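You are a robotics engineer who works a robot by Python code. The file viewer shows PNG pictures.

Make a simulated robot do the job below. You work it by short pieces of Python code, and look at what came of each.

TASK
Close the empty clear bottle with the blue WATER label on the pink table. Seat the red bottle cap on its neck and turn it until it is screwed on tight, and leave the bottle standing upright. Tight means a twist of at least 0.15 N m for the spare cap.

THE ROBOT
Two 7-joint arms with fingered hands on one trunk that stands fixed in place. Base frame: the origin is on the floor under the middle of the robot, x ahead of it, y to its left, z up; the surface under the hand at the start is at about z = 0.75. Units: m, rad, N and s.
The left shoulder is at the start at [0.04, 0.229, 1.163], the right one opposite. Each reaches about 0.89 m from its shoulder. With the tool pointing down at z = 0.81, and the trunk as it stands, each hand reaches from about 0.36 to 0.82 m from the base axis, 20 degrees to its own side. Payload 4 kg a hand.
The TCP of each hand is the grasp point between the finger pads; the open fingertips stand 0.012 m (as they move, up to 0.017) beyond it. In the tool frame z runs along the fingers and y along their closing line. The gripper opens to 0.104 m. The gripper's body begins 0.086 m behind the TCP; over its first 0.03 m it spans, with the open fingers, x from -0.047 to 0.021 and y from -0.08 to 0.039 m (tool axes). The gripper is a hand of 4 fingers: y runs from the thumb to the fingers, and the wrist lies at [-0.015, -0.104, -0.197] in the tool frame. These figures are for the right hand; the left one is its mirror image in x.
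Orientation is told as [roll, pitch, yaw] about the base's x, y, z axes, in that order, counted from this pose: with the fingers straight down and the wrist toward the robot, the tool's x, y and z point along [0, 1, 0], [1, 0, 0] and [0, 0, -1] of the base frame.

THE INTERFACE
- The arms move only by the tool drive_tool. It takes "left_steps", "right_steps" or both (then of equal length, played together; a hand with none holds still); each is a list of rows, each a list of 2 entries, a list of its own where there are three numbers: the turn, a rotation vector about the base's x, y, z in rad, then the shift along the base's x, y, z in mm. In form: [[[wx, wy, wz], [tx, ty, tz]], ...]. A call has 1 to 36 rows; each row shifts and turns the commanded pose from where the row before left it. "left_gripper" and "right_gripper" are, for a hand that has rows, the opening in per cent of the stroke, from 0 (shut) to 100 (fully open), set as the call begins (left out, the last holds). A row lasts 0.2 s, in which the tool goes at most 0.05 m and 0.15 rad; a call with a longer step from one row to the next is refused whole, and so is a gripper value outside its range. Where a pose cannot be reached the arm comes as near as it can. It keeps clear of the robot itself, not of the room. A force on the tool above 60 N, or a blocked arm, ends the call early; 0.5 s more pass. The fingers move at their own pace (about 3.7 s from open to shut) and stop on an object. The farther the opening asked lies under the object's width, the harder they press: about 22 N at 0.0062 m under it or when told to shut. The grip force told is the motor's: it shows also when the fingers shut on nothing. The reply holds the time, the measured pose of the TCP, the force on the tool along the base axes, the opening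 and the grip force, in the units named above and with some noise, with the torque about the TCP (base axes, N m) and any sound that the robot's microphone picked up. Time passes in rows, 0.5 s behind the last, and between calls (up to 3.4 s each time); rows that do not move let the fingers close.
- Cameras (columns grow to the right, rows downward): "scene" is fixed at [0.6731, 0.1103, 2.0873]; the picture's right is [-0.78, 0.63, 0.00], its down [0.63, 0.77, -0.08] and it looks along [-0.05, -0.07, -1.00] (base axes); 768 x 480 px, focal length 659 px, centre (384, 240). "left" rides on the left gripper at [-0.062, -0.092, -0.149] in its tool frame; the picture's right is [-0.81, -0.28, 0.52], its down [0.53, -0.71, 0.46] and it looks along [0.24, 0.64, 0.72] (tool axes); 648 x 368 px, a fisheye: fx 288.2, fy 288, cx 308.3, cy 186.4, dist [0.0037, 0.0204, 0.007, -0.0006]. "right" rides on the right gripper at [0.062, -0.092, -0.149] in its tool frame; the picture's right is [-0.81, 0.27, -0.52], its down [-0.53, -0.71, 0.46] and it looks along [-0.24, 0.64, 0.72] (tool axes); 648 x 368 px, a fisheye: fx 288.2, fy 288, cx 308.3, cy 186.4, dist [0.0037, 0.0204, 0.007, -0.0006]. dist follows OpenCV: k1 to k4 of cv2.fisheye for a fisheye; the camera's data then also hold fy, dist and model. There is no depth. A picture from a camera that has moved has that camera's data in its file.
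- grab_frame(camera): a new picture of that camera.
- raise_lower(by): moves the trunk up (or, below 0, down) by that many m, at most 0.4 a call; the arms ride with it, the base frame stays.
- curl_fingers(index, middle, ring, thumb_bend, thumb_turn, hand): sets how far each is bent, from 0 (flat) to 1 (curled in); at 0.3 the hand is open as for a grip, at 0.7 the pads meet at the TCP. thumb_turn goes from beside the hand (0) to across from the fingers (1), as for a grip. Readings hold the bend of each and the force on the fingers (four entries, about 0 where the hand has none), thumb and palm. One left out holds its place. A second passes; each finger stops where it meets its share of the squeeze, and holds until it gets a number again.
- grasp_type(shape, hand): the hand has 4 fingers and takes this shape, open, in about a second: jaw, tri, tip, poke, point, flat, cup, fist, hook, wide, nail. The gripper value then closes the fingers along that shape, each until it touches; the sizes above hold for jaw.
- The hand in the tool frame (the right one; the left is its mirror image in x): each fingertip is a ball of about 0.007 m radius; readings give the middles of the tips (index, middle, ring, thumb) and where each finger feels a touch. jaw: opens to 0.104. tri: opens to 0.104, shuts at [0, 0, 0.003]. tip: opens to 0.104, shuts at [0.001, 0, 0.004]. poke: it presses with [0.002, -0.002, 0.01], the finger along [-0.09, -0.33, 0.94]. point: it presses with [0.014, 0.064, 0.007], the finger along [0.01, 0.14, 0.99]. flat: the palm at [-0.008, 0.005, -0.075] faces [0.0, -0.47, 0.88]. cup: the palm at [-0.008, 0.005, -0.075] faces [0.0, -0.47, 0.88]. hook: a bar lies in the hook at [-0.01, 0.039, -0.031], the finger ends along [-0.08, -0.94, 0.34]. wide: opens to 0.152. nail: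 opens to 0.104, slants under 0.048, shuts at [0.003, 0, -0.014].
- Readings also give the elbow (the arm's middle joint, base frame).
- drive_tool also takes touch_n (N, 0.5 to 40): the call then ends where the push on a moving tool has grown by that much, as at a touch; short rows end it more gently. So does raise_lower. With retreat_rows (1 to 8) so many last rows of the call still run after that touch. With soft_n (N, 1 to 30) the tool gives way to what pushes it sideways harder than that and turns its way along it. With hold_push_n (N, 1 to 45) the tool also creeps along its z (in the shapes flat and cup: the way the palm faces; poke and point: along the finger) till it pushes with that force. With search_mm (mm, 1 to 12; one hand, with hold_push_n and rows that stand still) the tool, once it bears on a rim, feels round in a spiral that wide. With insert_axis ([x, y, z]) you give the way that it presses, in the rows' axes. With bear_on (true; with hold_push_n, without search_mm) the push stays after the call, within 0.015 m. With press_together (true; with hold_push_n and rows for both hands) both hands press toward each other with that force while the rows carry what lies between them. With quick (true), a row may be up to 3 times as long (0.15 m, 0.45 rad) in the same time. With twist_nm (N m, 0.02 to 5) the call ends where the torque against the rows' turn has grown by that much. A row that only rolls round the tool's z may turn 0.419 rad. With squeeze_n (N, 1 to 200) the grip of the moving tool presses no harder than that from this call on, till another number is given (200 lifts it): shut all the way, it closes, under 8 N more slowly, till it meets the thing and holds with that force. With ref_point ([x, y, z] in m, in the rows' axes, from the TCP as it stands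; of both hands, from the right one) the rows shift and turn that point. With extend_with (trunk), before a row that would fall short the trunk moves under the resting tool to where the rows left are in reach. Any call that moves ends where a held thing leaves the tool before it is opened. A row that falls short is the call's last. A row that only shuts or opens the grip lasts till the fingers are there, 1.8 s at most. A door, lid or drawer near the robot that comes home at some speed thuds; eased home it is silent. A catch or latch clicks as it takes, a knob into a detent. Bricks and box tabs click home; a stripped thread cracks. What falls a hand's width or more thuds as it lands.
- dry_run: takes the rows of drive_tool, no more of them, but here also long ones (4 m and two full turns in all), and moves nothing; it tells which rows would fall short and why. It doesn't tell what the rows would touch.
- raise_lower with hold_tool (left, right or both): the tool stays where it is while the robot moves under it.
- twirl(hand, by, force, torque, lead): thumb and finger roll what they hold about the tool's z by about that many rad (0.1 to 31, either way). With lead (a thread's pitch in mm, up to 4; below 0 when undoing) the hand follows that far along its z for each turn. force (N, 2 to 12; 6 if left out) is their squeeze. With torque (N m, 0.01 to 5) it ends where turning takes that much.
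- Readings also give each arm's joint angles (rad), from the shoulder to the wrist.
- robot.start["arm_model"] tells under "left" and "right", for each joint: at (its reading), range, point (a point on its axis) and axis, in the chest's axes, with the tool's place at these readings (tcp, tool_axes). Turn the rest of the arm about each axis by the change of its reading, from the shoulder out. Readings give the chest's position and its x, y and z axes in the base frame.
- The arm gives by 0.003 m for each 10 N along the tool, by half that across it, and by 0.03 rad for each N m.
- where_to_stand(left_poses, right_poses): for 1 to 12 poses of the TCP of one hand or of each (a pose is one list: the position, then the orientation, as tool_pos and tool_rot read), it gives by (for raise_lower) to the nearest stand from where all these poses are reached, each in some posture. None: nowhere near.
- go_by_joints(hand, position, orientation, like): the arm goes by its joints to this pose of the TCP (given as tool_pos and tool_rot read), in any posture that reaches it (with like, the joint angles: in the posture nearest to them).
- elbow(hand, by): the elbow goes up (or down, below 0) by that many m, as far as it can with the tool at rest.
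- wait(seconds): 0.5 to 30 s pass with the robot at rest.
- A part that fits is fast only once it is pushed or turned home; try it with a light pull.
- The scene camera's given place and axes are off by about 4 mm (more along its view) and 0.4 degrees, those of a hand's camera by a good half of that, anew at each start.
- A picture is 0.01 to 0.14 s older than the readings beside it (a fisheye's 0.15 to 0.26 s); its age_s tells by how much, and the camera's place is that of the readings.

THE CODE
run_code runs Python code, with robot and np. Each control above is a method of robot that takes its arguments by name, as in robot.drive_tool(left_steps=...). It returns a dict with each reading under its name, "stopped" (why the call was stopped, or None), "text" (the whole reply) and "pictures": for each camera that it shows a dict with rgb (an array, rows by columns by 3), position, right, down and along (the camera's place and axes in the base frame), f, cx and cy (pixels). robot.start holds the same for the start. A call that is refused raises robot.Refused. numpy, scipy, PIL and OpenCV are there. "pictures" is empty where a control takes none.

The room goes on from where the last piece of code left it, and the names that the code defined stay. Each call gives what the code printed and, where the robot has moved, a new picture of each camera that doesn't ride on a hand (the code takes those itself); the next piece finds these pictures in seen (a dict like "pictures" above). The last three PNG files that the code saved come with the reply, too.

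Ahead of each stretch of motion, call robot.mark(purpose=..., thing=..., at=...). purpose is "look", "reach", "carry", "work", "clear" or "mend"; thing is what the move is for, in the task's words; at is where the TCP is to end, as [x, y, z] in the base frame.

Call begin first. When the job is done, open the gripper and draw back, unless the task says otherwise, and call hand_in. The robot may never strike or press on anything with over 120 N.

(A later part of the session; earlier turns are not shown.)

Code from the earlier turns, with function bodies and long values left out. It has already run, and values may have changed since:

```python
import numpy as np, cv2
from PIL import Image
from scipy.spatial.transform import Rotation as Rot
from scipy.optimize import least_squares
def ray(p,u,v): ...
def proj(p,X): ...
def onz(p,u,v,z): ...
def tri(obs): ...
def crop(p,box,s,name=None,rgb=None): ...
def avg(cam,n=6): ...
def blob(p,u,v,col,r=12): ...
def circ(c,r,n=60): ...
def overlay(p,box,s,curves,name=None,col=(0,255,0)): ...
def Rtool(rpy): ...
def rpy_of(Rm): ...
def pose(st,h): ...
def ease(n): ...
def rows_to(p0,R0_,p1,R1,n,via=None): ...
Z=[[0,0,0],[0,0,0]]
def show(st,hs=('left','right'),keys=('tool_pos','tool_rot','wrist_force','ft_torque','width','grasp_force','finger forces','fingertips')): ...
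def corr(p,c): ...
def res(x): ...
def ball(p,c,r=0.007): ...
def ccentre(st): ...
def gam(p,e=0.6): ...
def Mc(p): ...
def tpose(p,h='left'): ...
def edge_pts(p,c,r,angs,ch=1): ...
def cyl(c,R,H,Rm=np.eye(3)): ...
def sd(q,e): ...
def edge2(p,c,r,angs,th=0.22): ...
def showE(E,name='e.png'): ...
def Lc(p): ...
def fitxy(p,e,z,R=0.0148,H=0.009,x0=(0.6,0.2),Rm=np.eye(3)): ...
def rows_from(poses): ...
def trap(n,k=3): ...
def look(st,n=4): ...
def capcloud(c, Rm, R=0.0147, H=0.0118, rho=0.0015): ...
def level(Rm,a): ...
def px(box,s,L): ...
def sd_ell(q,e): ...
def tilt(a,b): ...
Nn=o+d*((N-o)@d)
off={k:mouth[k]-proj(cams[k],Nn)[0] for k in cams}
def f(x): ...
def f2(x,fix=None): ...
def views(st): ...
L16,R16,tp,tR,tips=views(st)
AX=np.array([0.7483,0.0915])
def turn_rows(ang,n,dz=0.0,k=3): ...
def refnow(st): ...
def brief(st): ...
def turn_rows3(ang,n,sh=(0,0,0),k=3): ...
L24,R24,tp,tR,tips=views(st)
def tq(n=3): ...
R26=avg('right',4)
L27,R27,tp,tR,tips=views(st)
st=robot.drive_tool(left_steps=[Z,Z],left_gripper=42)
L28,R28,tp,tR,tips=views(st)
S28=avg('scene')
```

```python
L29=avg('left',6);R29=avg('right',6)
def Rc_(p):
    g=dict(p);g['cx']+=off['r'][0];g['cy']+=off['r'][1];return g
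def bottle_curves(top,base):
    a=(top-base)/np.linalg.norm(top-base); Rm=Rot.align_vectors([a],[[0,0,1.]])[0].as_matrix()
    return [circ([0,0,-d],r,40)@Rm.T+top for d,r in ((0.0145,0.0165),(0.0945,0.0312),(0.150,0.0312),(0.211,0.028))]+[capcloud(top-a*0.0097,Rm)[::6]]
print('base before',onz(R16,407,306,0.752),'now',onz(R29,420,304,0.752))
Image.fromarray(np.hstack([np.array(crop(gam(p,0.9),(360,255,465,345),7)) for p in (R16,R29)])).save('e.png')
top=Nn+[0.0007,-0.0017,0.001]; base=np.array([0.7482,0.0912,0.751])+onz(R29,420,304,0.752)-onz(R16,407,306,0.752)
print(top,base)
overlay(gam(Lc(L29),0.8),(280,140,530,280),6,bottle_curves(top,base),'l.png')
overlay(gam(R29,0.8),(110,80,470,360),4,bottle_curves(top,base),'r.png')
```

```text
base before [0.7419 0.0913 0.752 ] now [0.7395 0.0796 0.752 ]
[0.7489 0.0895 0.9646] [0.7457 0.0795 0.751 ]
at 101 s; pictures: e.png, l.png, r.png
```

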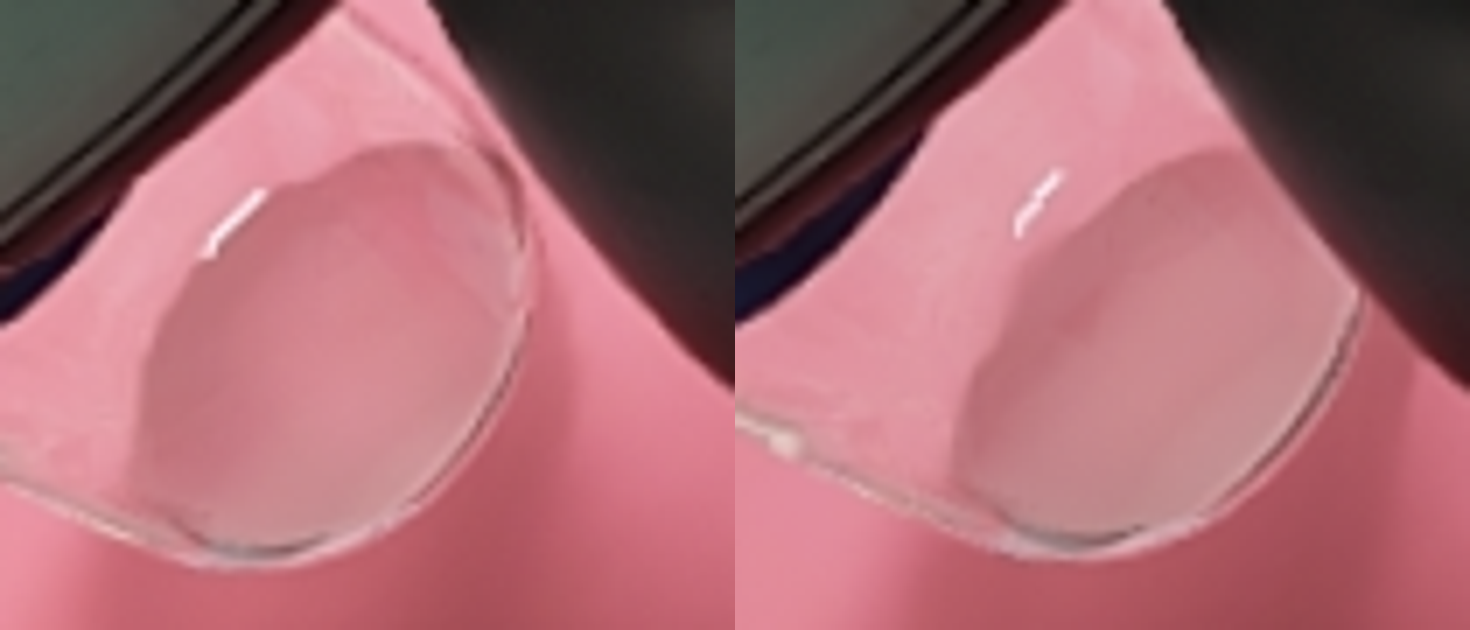

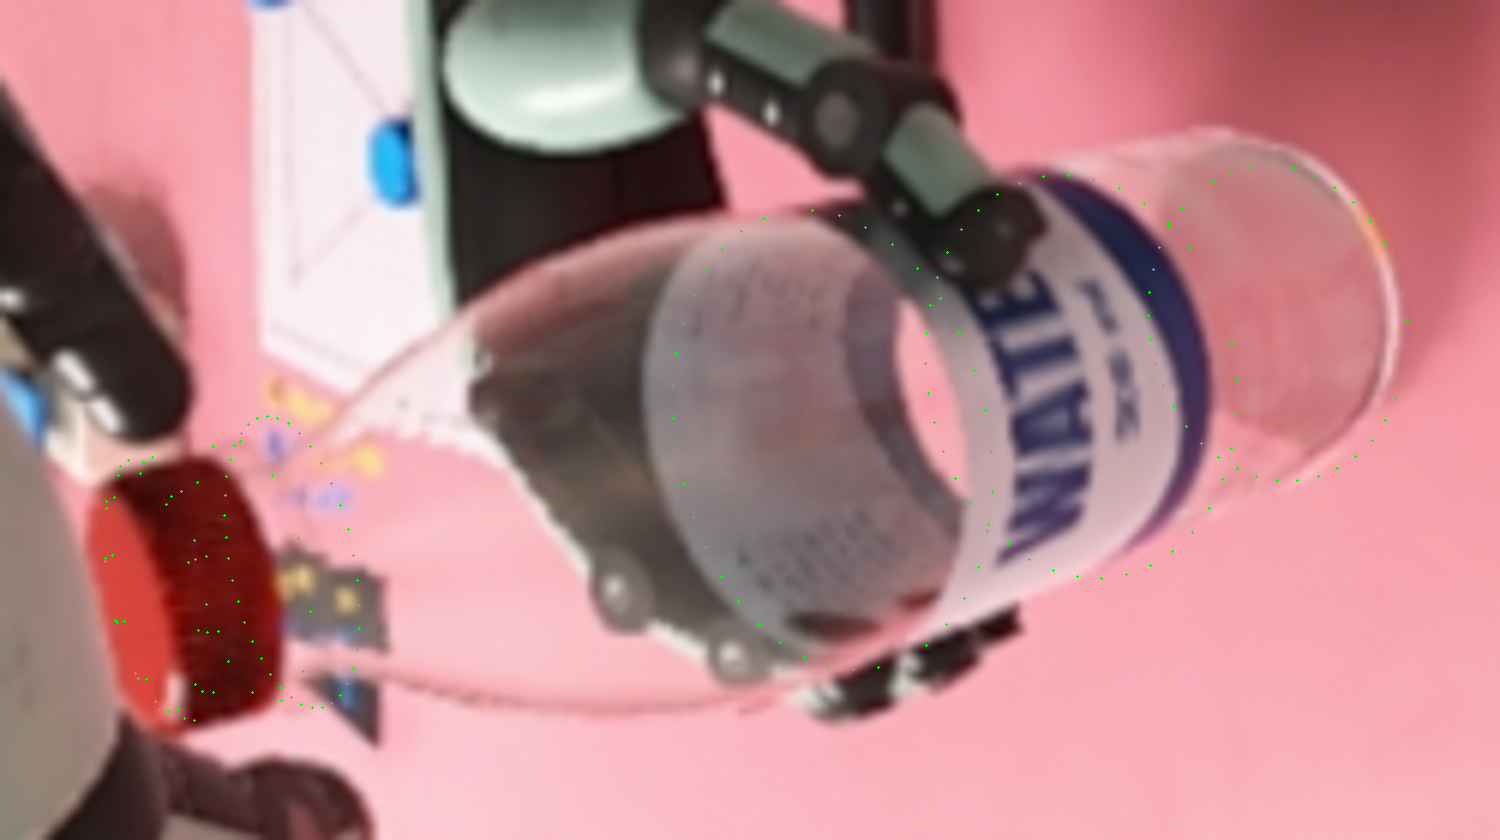

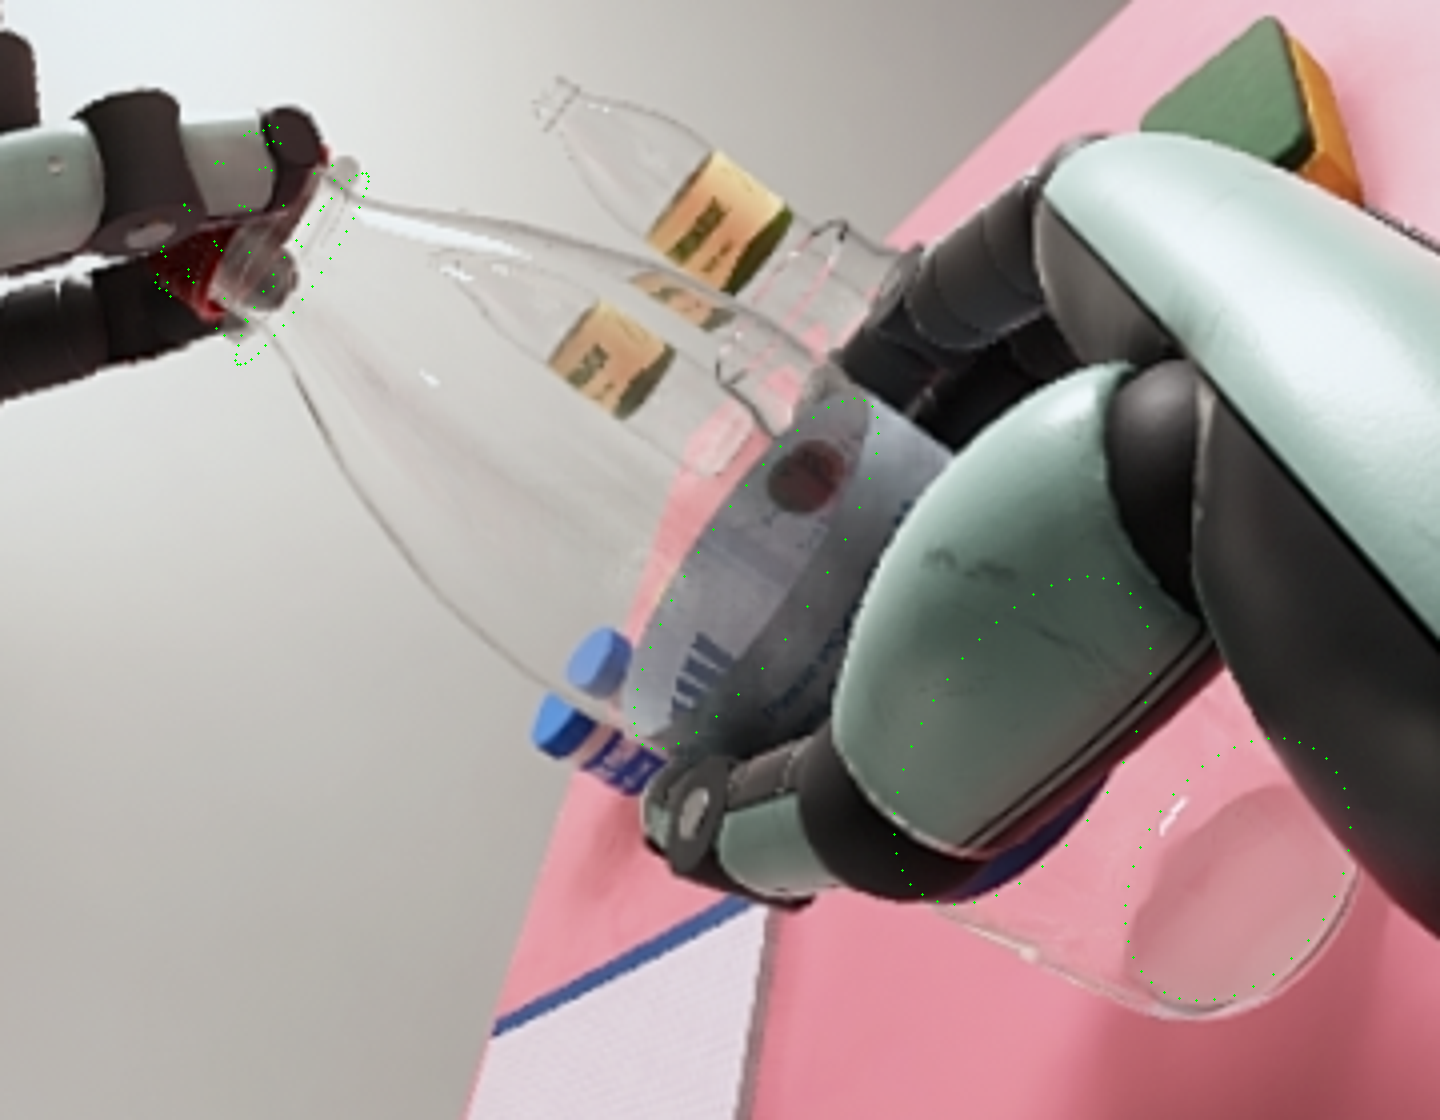

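```python
w=np.array([0.062,-0.038,0]); pr,Rr=pose(st,'right'); top=np.array([0.7495,0.0895,0.9655])
sh=np.cross(w,pr-top)
n=10; s_=ease(n)
rr=[[[float(v) for v in w*(s_[i+1]-s_[i])],[float(v) for v in sh*1000*(s_[i+1]-s_[i])+np.array([0,0,-1.8])*(s_[i+1]**2-s_[i]**2)]] for i in range(n)]
PINo=np.array([-0.0005,-0.0003,0.0033]); P0=tp+tR@PINo; P1=np.array([0.7493,0.0897,0.9605])
poses=[]
for v in trap(n):
    Rm=Rot.from_rotvec([0,0,1.15*v]).as_matrix()@tR@Rot.from_rotvec(tR.T@Rot.from_rotvec([0,0,-2.2]).apply([0,-0.05*v,0])).as_matrix(); poses.append((P0+(P1-P0)*v-Rm@PINo,Rm))
lr=rows_from(poses);print(rpy_of(poses[-1][1]),sh)
d=robot.dry_run(left_steps=lr,right_steps=rr);print(d['text'])
if 'every row is in reach' in d['text']:
    robot.mark(purpose='mend',thing='WATER bottle',at=[float(v) for v in pr+sh])
    st=robot.drive_tool(left_steps=lr+[Z],right_steps=rr+[Z]);brief(st)
    L30,R30,tp,tR,tips=views(st)
    top=np.array([0.7493,0.0897,0.9636]);base=top-[0,0,0.212]
    overlay(gam(Lc(L30),0.8),(280,140,530,280),6,bottle_curves(top,base),'l.png')
    overlay(gam(R30,0.8),(110,80,470,360),4,bottle_curves(top,base),'r.png')
    S30=avg('scene');crop(gam(S30,1.0),(320,290,370,340),16,'s2.png')
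```

```text
[ 0.8171 -0.0226 -1.0508] [0.0041 0.0067 0.0001]
every row is in reach
left fingertips at the last pose, as now bent (base frame): [[0.764, 0.065, 0.96], [0.721, 0.079, 1.001], [0.723, 0.084, 1.019], [0.734, 0.115, 0.96]]
right fingertips at the last pose, as now bent (base frame): [[0.782, 0.095, 0.862], [0.784, 0.094, 0.846], [0.784, 0.09, 0.829], [0.72, 0.11, 0.857]]
t 103.9 None []
   left [0.7489, 0.0882, 0.9625] [0.816, -0.021, -1.051] F [0.1, 0.9, -0.4] T [0.0, -0.02, 0.0] ff [0.1, 0.1, 0.1, 0.0, 0.0, 0.0] 0.0453
   right [0.7508, 0.0979, 0.8591] [1.569, -0.03, -0.234] F [-0.5, 0.7, -1.2] T [0.03, 0.0, -0.01] ff [5.9, 2.8, 2.6, 0.1, 11.0, 0.0] 0.0495
   tips [-0.0001, 0.0295, 0.0042] [0.0004, -0.03, 0.003]
tool [0.7486 0.0892 0.9637] [ 0.8173 -0.0186 -1.0507]
tips [0.7659 0.0651 0.9613] [0.7222 0.0799 1.0021] [0.7359 0.1165 0.9614]
touch [] None
at 104 s; pictures: scene, l.png, r.png, s2.png
```

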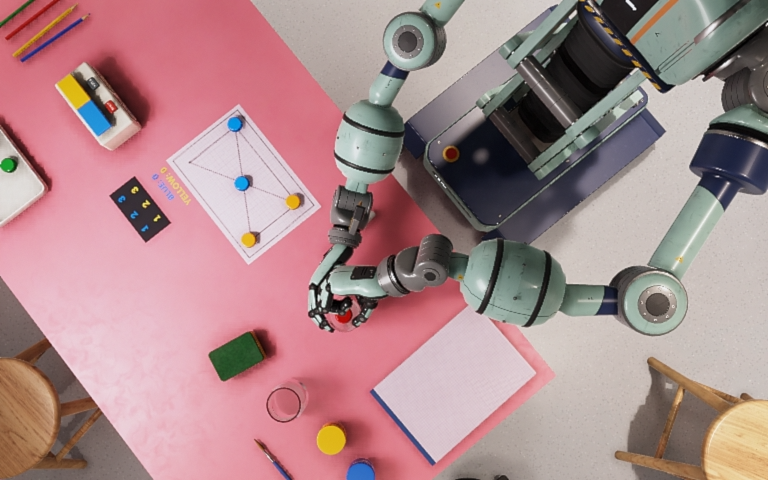

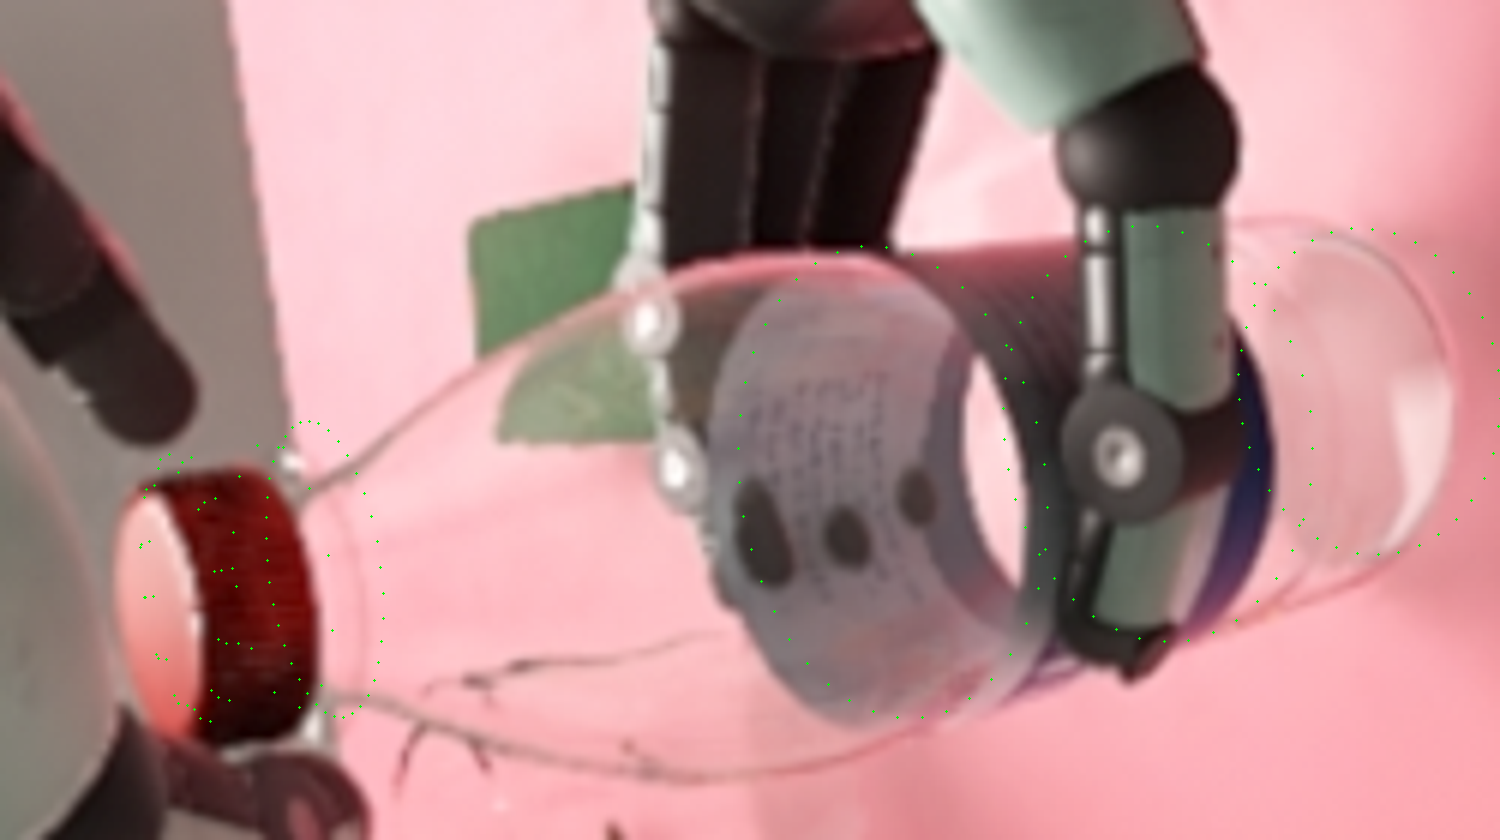

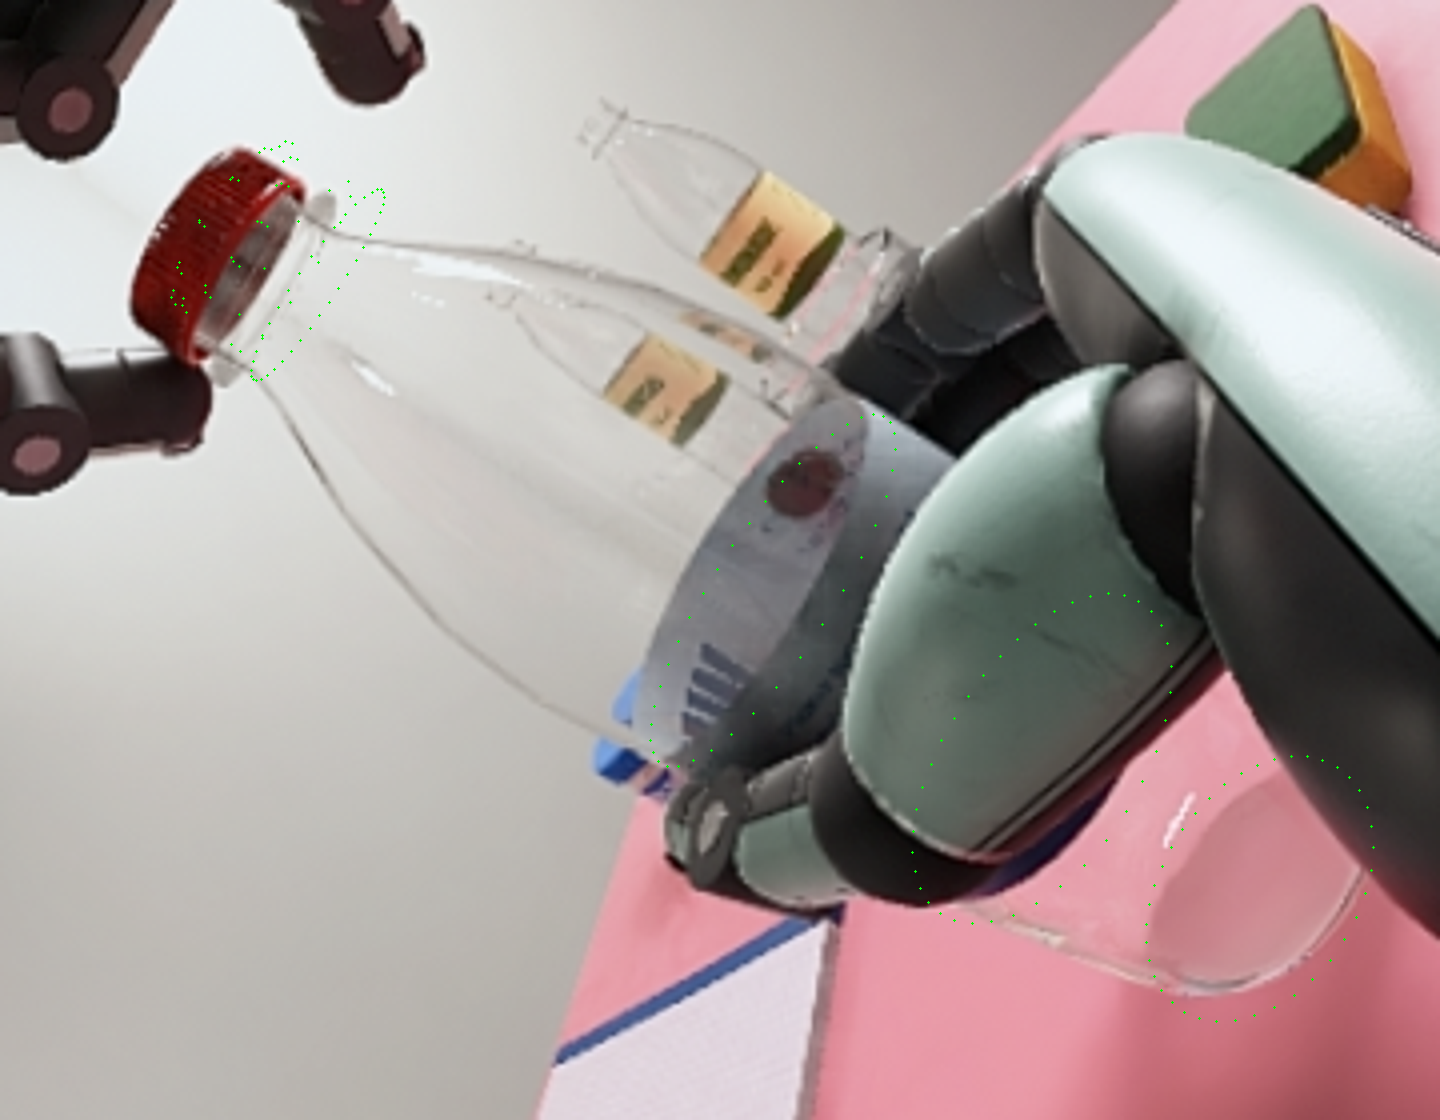

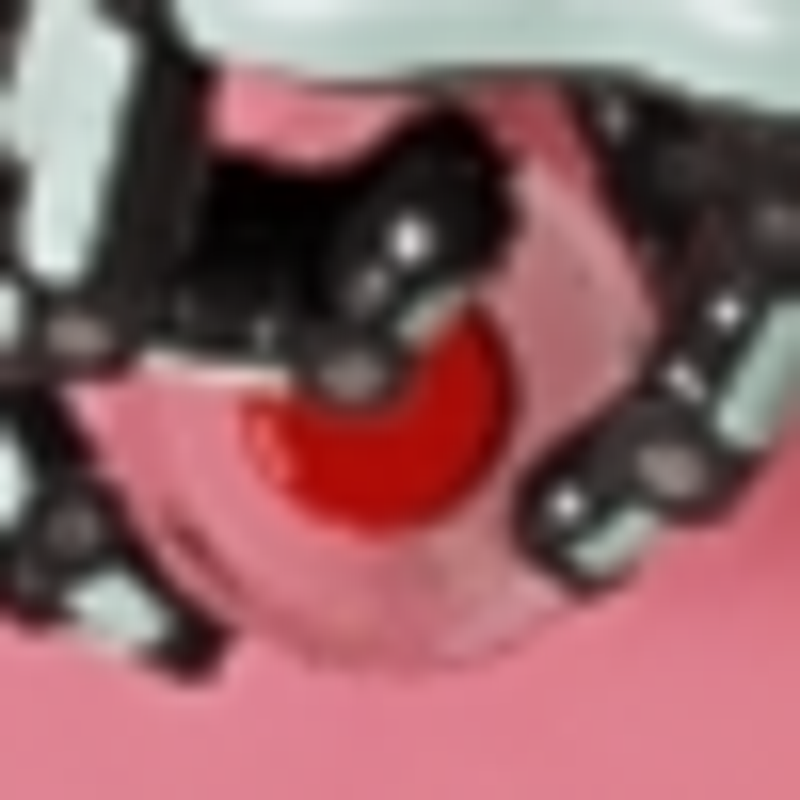

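```python
pr,Rr=pose(st,'right')
robot.mark(purpose='mend',thing='WATER bottle',at=[float(v) for v in pr-[0,0,0.004]])
rr=[[[0.001,0.005,0],[0,-0.3,-0.8]]]*4+[[[0,0,0],[0,0,-0.8]]]*6
st=robot.drive_tool(right_steps=rr,touch_n=2.5);brief(st);print(st['right_touch'])
L31,R31,tp,tR,tips=views(st)
top=np.array([0.7465,0.0897,0.9636]);base=top-[0,0,0.212]
overlay(gam(Lc(L31),0.8),(280,140,530,280),6,bottle_curves(top,base),'l.png')
overlay(gam(R31,0.8),(110,80,470,360),4,bottle_curves(top,base),'r.png')
S31=avg('scene');crop(gam(S31,1.0),(320,290,370,340),16,'s2.png')
```

```text
t 105.6 stopped in row 6 (right hand): the force on the tool changed by as much as was asked; the commanded pose now lies on the row's line, as far along as the tool got []
   left [0.7473, 0.0895, 0.9641] [0.816, -0.019, -1.041] F [-0.3, -0.1, 0.9] T [0.04, 0.02, 0.0] ff [0.1, 0.0, 0.1, 0.1, 0.1, 0.0] 0.0453
   right [0.7505, 0.0984, 0.8555] [1.565, -0.015, -0.241] F [-0.2, 0.0, 0.4] T [-0.01, -0.02, 0.03] ff [6.3, 3.0, 2.2, 0.0, 11.4, 0.0] 0.0493
   tips [-0.0001, 0.0295, 0.0042] [0.0004, -0.03, 0.003]
[[0.0058, 0.0283, 0.002], [-0.0121, 0.0285, 0.0029], [-0.0267, 0.0281, -0.0019], [0.0013, -0.0279, -0.0009]]
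tool [0.7478 0.0895 0.9639] [ 0.8157 -0.02   -1.0416]
tips [0.7653 0.0655 0.9615] [0.7216 0.08   1.0023] [0.7348 0.1166 0.9615]
touch [] None
at 106 s; pictures: scene, l.png, r.png, s2.png
```

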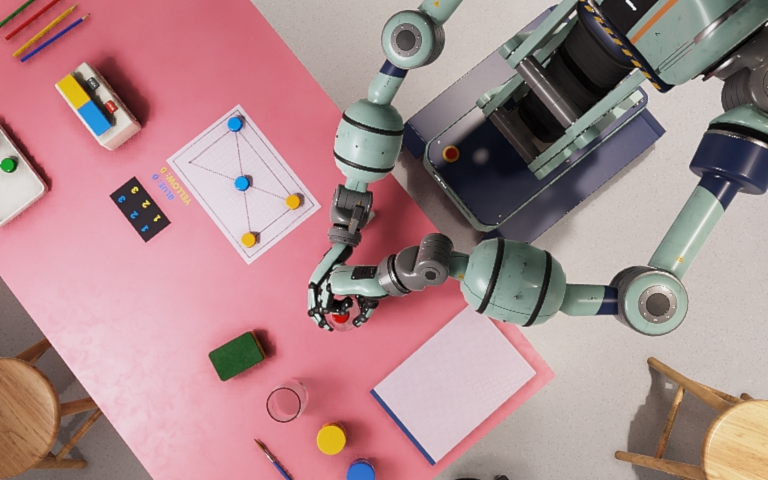

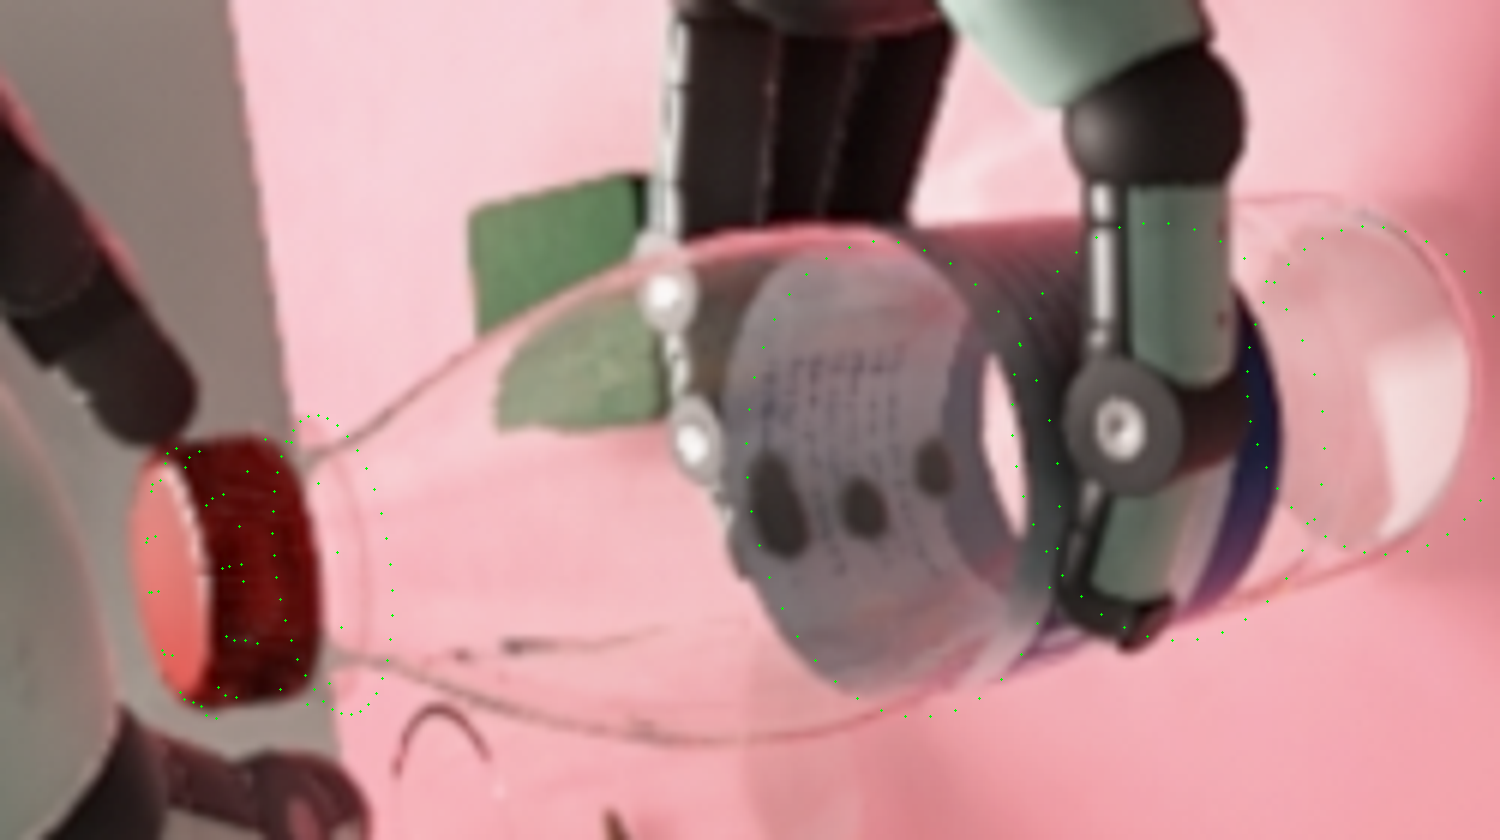

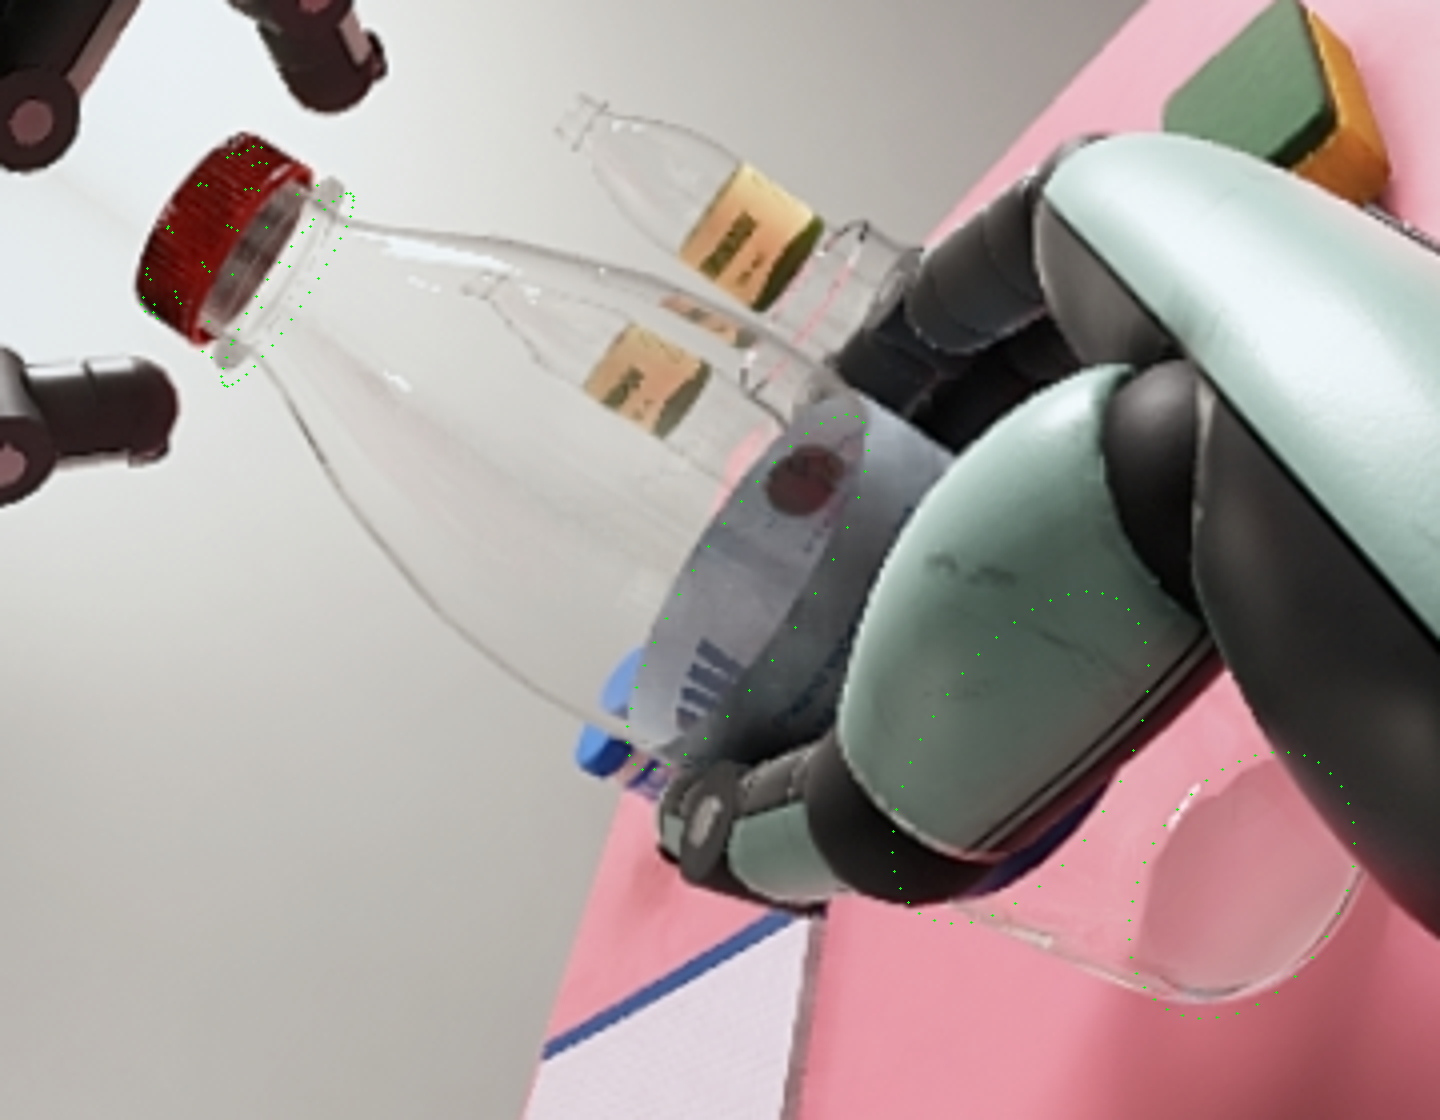

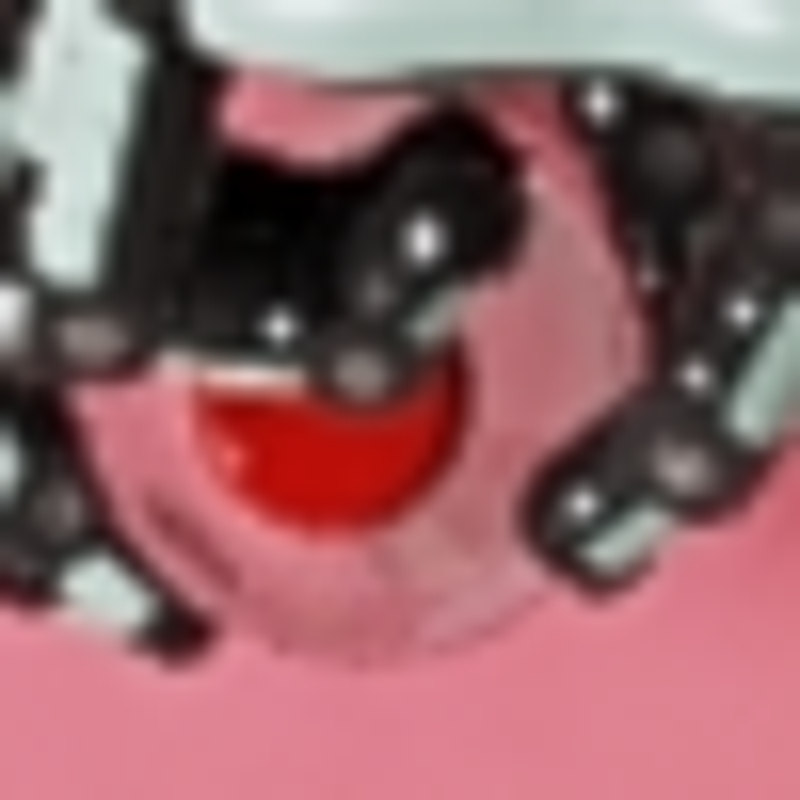

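```python
pr,Rr=pose(st,'right'); sh=-0.0115*np.array([0.24,0.97,0])
robot.mark(purpose='mend',thing='WATER bottle',at=[float(v) for v in pr+sh])
st=robot.drive_tool(right_steps=[Z]+rows_to(pr,Rr,pr+sh,Rr,3),right_gripper=68);brief(st)
st=robot.drive_tool(right_steps=[Z]*3,right_gripper=0,squeeze_n=16);brief(st);print(st['right_touch'],st['right_fingertips'])
L32,R32,tp,tR,tips=views(st)
top=np.array([0.7475,0.0875,0.9636]);base=top-[0,0,0.212]
overlay(gam(Lc(L32),0.8),(280,180,380,280),8,bottle_curves(top,base),'l.png')
overlay(gam(R32,0.8),(110,80,470,360),4,bottle_curves(top,base),'r.png')
S32=avg('scene');crop(gam(S32,1.0),(320,290,370,340),16,'s2.png')
```

```text
t 107.8 None []
   left [0.7473, 0.0897, 0.9643] [0.816, -0.019, -1.041] F [-0.4, -0.3, 0.2] T [0.03, -0.04, 0.04] ff [0.1, 0.1, 0.1, 0.1, 0.0, 0.1] 0.0453
   right [0.7467, 0.0868, 0.8579] [1.565, -0.017, -0.241] F [0.3, 0.4, 0.4] T [0.04, 0.04, -0.02] ff [0.1, 0.0, 0.0, 0.0, 0.0, 0.0] 0.0712
   tips [-0.0001, 0.0295, 0.0042] [0.0004, -0.03, 0.003]
t 109.4 None []
   left [0.7473, 0.0897, 0.9642] [0.816, -0.019, -1.041] F [0.5, -0.1, -0.2] T [-0.01, 0.01, -0.03] ff [0.0, 0.0, 0.0, 0.0, 0.1, 0.1] 0.0453
   right [0.7466, 0.0873, 0.8577] [1.563, -0.016, -0.24] F [-0.2, -0.5, -0.2] T [0.0, 0.0, -0.02] ff [7.8, 4.9, 1.9, 0.1, 14.6, 0.0] 0.0542
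   tips [-0.0001, 0.0295, 0.0042] [0.0004, -0.03, 0.003]
[[0.0062, 0.0304, 0.0026], [-0.0107, 0.0298, 0.0025], [-0.0265, 0.0297, 0.0009], [0.001, -0.0301, -0.0005]] [[0.0062, 0.0341, 0.0041], [-0.0111, 0.0337, 0.0044], [-0.0271, 0.035, -0.0008], [0.0006, -0.0348, 0.0036]]
tool [0.7479 0.0898 0.9639] [ 0.8158 -0.0202 -1.0416]
tips [0.7654 0.0658 0.9616] [0.7216 0.0803 1.0023] [0.7349 0.1169 0.9615]
touch [] None
at 109 s; pictures: scene, l.png, r.png, s2.png
```

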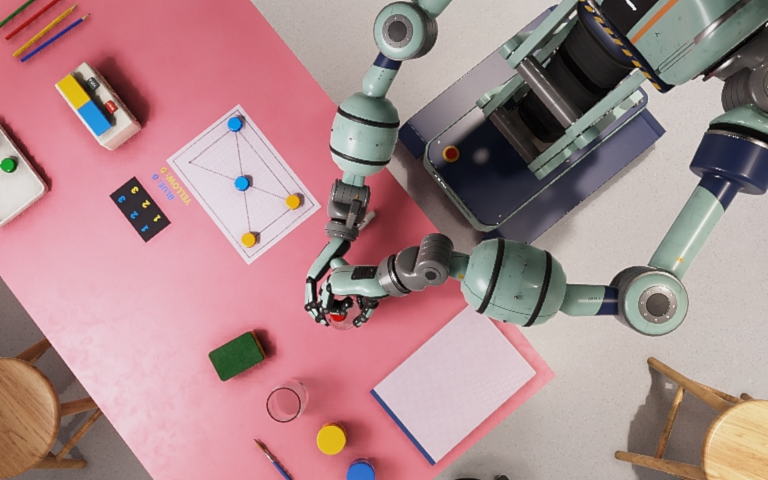

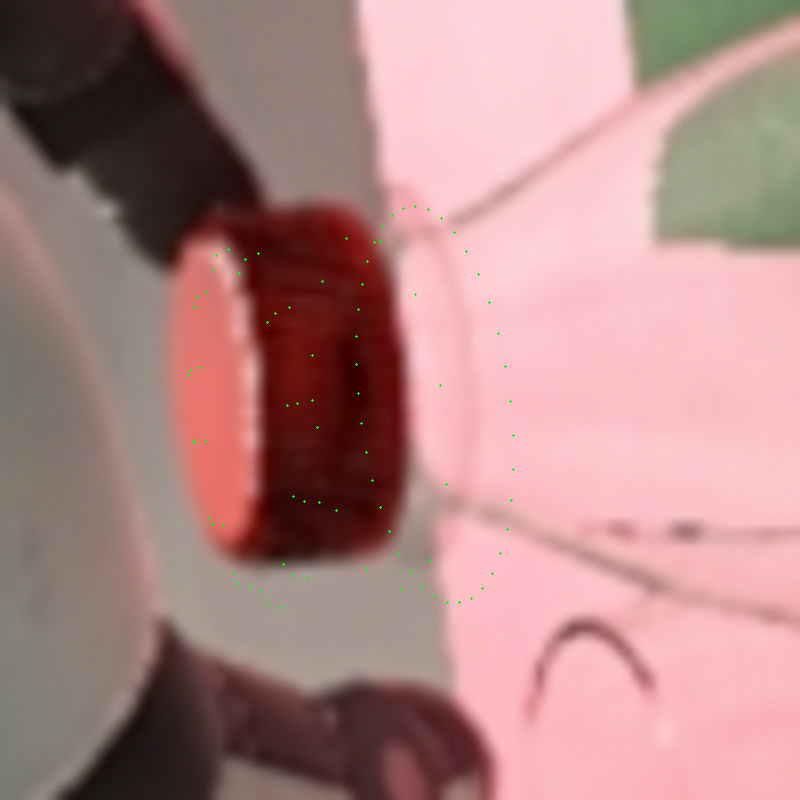

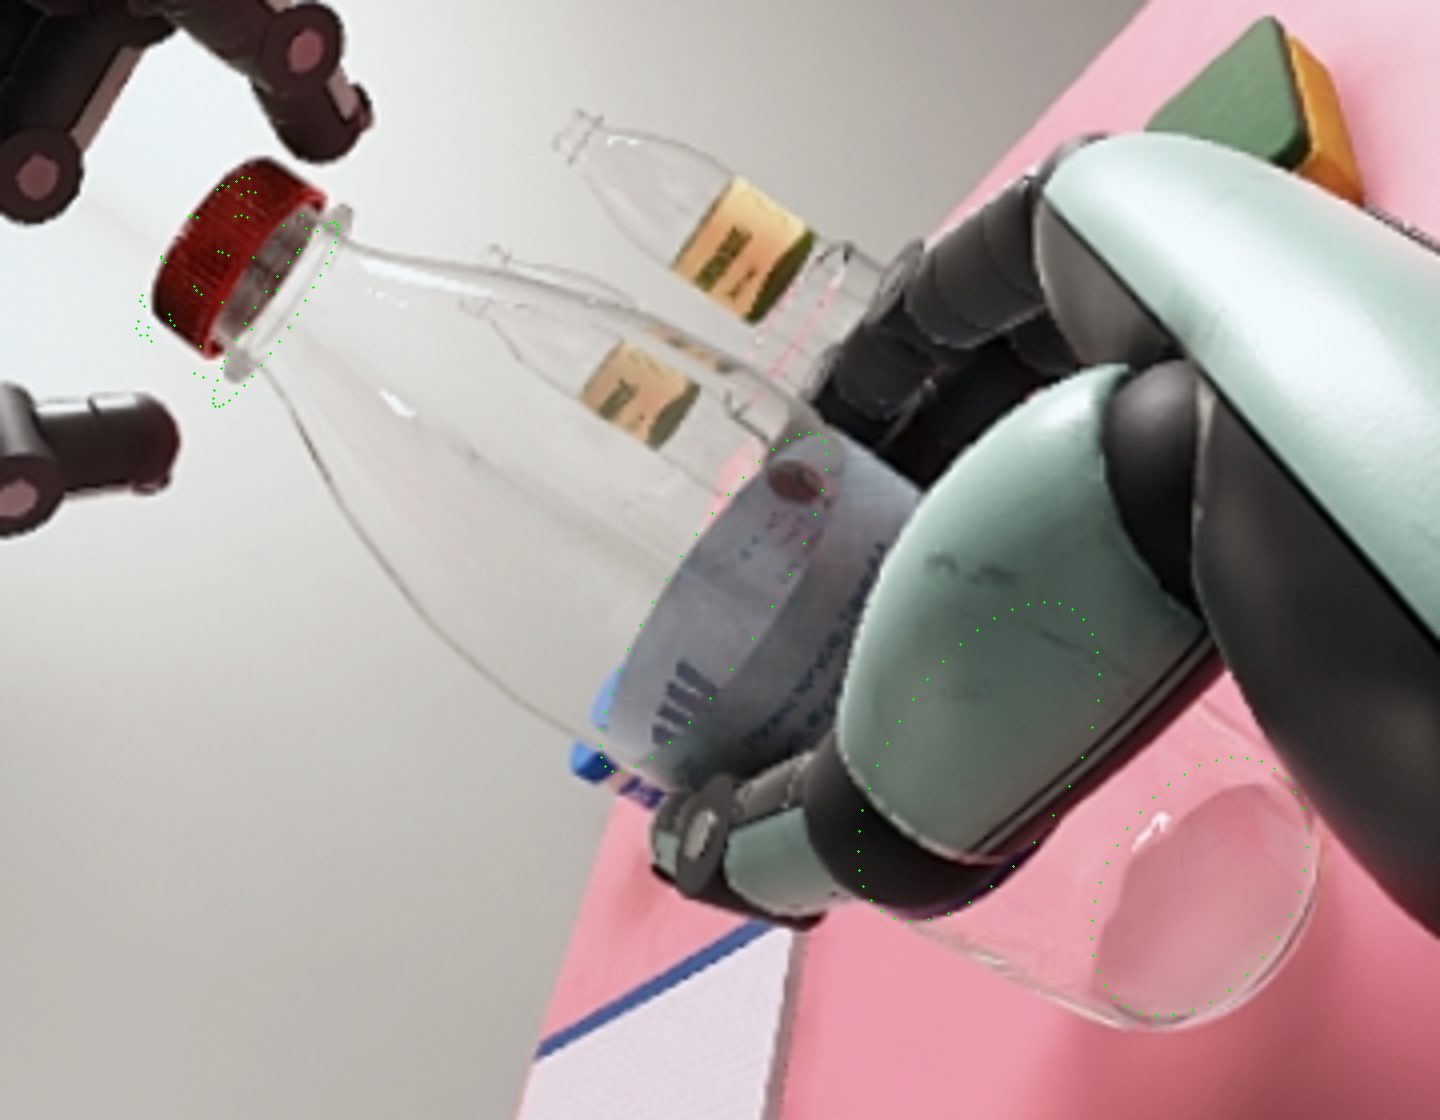

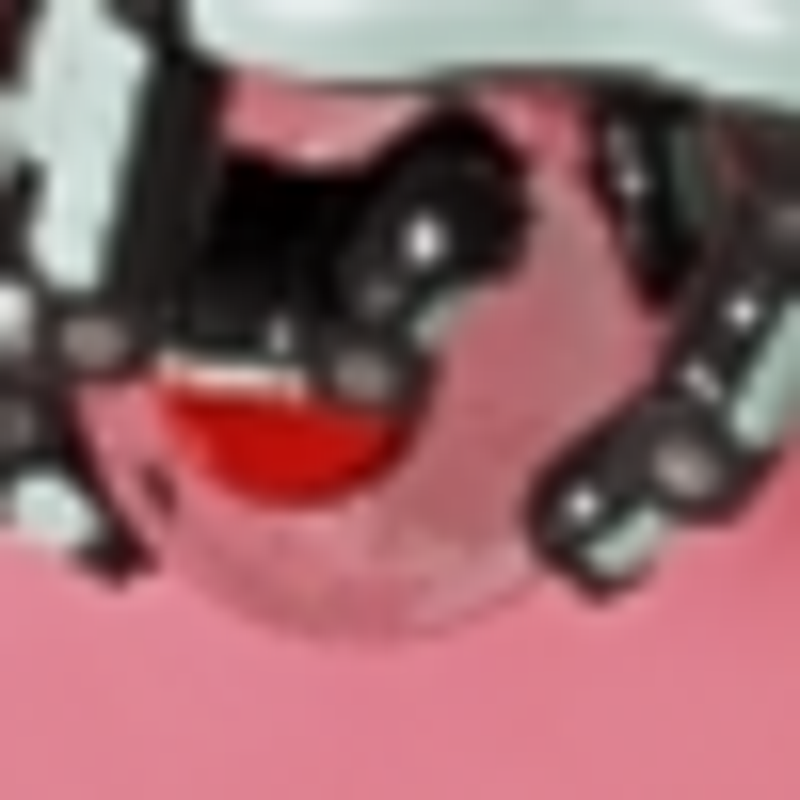

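```python
e32=px((280,180),8,[(335,198),(365,225),(390,290),(406,370),(410,460),(400,530),(375,558),(300,565),(245,565),(205,530),(180,460),(167,370),(168,290),(183,235),(220,207),(280,202)])
eR=px((110,80),4,[(262,156),(230,170),(195,205),(168,250),(152,295),(160,320),(207,357),(325,205),(295,174)])
eS=px((320,290),16,[(295,511),(230,495),(185,455),(160,400),(360,492),(410,445),(432,390)])
def f(x):
    cl=capcloud(x[:3],tilt(0.01,0.015),0.0148,0.011)
    return np.r_[sd(proj(Lc(L32),cl),e32)-x[3],sd(proj(R32,cl)+off['r'],eR)*0.5,3*sd(proj(S32,cl)+off['s'],eS)]
s=least_squares(f,[0.749,0.084,0.955,0],x_scale=[1e-3]*3+[1]);print(s.x,np.round(s.fun,1))
capc=s.x[:3]+[0,0,0.0062]
PINc=np.array([-0.0005,-0.0003,0.0034]);print(tp+tR@PINc,capc-(tp+tR@PINc))
```

```text
[0.7496 0.0839 0.9551 0.2795] [-0.7 -0.8 -1.  -0.8 -0.4  0.5  0.8  0.4  0.1  0.6  0.7  0.7  0.7  0.3
 -0.6 -0.6 -0.1 -1.5 -1.5 -1.8 -1.8 -0.4  1.3  2.3  0.5 -0.9 -1.1 -1.3
 -1.1 -1.  -1.2 -0.9]
[0.7496 0.0911 0.9612] [-0.     -0.0072  0.0001]
at 109 s; pictures: none, as the robot has not moved
```

```python
d=capc-(tp+tR@PINc)
robot.mark(purpose='work',thing='red bottle cap',at=[float(v) for v in tp+d])
st=robot.drive_tool(left_steps=rows_to(tp,tR,tp+d,tR,3),left_gripper=34);brief(st)
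L33,tp,tR,tips=look(st); d=capc-(tp+tR@PINc);print(d)
d=np.clip(d*0.6,-0.002,0.002)
st=robot.drive_tool(left_steps=[[[0,0,0],[float(v) for v in d*1000]],Z,Z,Z],left_gripper=0,squeeze_n=20);brief(st)
L34,tp,tR,tips=look(st); crop(gam(L34,0.8),(270,180,400,300),7,'l0.png');R34=avg('right',4)
r=tR@PINc
st=robot.drive_tool(left_steps=[[[0,0,-0.05],[0,0,0]]]*7,ref_point=[float(r[0]),float(r[1]),0.0],twist_nm=0.2);brief(st)
L35,R35,tp,tR,tips=views(st)
```

```text
t 110.5 None []
   left [0.7469, 0.0824, 0.9631] [0.816, -0.019, -1.041] F [-0.5, 0.9, -0.2] T [-0.01, 0.03, 0.0] ff [0.0, 0.1, 0.0, 0.0, 0.0, 0.0] 0.035
   right [0.7466, 0.0872, 0.8578] [1.563, -0.016, -0.24] F [0.1, -0.9, 0.1] T [0.06, 0.0, 0.0] ff [7.5, 4.9, 2.6, 0.1, 15.1, 0.0] 0.0539
   tips [0.0005, 0.0238, 0.0043] [-0.0003, -0.0251, 0.0026]
tool [0.7482 0.083  0.9634] [ 0.8174 -0.0184 -1.0425]
tips [0.7632 0.0642 0.9613] [0.7219 0.0735 1.0018] [0.737  0.1055 0.9609]
touch [] None
[-0.0003 -0.0004  0.0006]
t 112.5 None []
   left [0.7469, 0.0818, 0.9627] [0.816, -0.019, -1.043] F [-0.2, 0.4, -1.6] T [0.07, 0.03, -0.12] ff [20.5, 0.1, 0.0, 0.0, 21.1, 0.0] 0.0213
   right [0.7479, 0.087, 0.8564] [1.563, -0.016, -0.24] F [0.9, 0.5, 2.0] T [-0.04, 0.0, 0.11] ff [8.4, 5.0, 3.1, 0.0, 14.1, 0.0] 0.053
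   tips [-0.0007, 0.0176, 0.0039] [0.0013, -0.0199, 0.0038]
tool [0.747  0.0811 0.9641] [ 0.8164 -0.019  -1.0448]
tips [0.758  0.0671 0.9613] [0.7133 0.0659 1.0111] [0.7402 0.1002 0.9621]
touch [array([0.7562, 0.0702, 0.9611]), None, None, array([0.7405, 0.0962, 0.9623])] [[-0.0007, 0.014, 0.004], None, None, [0.0002, -0.0163, 0.0024]]
t 115.5 stopped in row 7 (left hand): the torque grew by the amount asked; the commanded pose is now the measured one []
   left [0.7473, 0.0842, 0.9637] [0.817, -0.013, -1.348] F [0.5, 1.4, -0.6] T [0.16, 0.04, 0.18] ff [19.8, 0.0, 0.0, 0.1, 21.3, 0.1] 0.0217
   right [0.7484, 0.0859, 0.8573] [1.568, -0.015, -0.254] F [0.0, -1.1, 1.6] T [-0.05, -0.04, -0.15] ff [7.4, 4.6, 2.1, 0.0, 14.3, 0.1] 0.053
   tips [-0.0004, 0.0188, 0.0038] [-0.0024, -0.0185, 0.0016]
tool [0.7474 0.0838 0.9636] [ 0.8182 -0.0126 -1.35  ]
tips [0.7539 0.0659 0.9609] [0.7102 0.0781 1.0101] [0.7429 0.1017 0.9605]
touch [array([0.7533, 0.0701, 0.9607]), None, None, array([0.7453, 0.0985, 0.9603])] [[-0.0003, 0.0146, 0.0041], None, None, [-0.0014, -0.0149, 0.003]]
at 115 s; pictures: scene, l0.png, l.png, r.png
```

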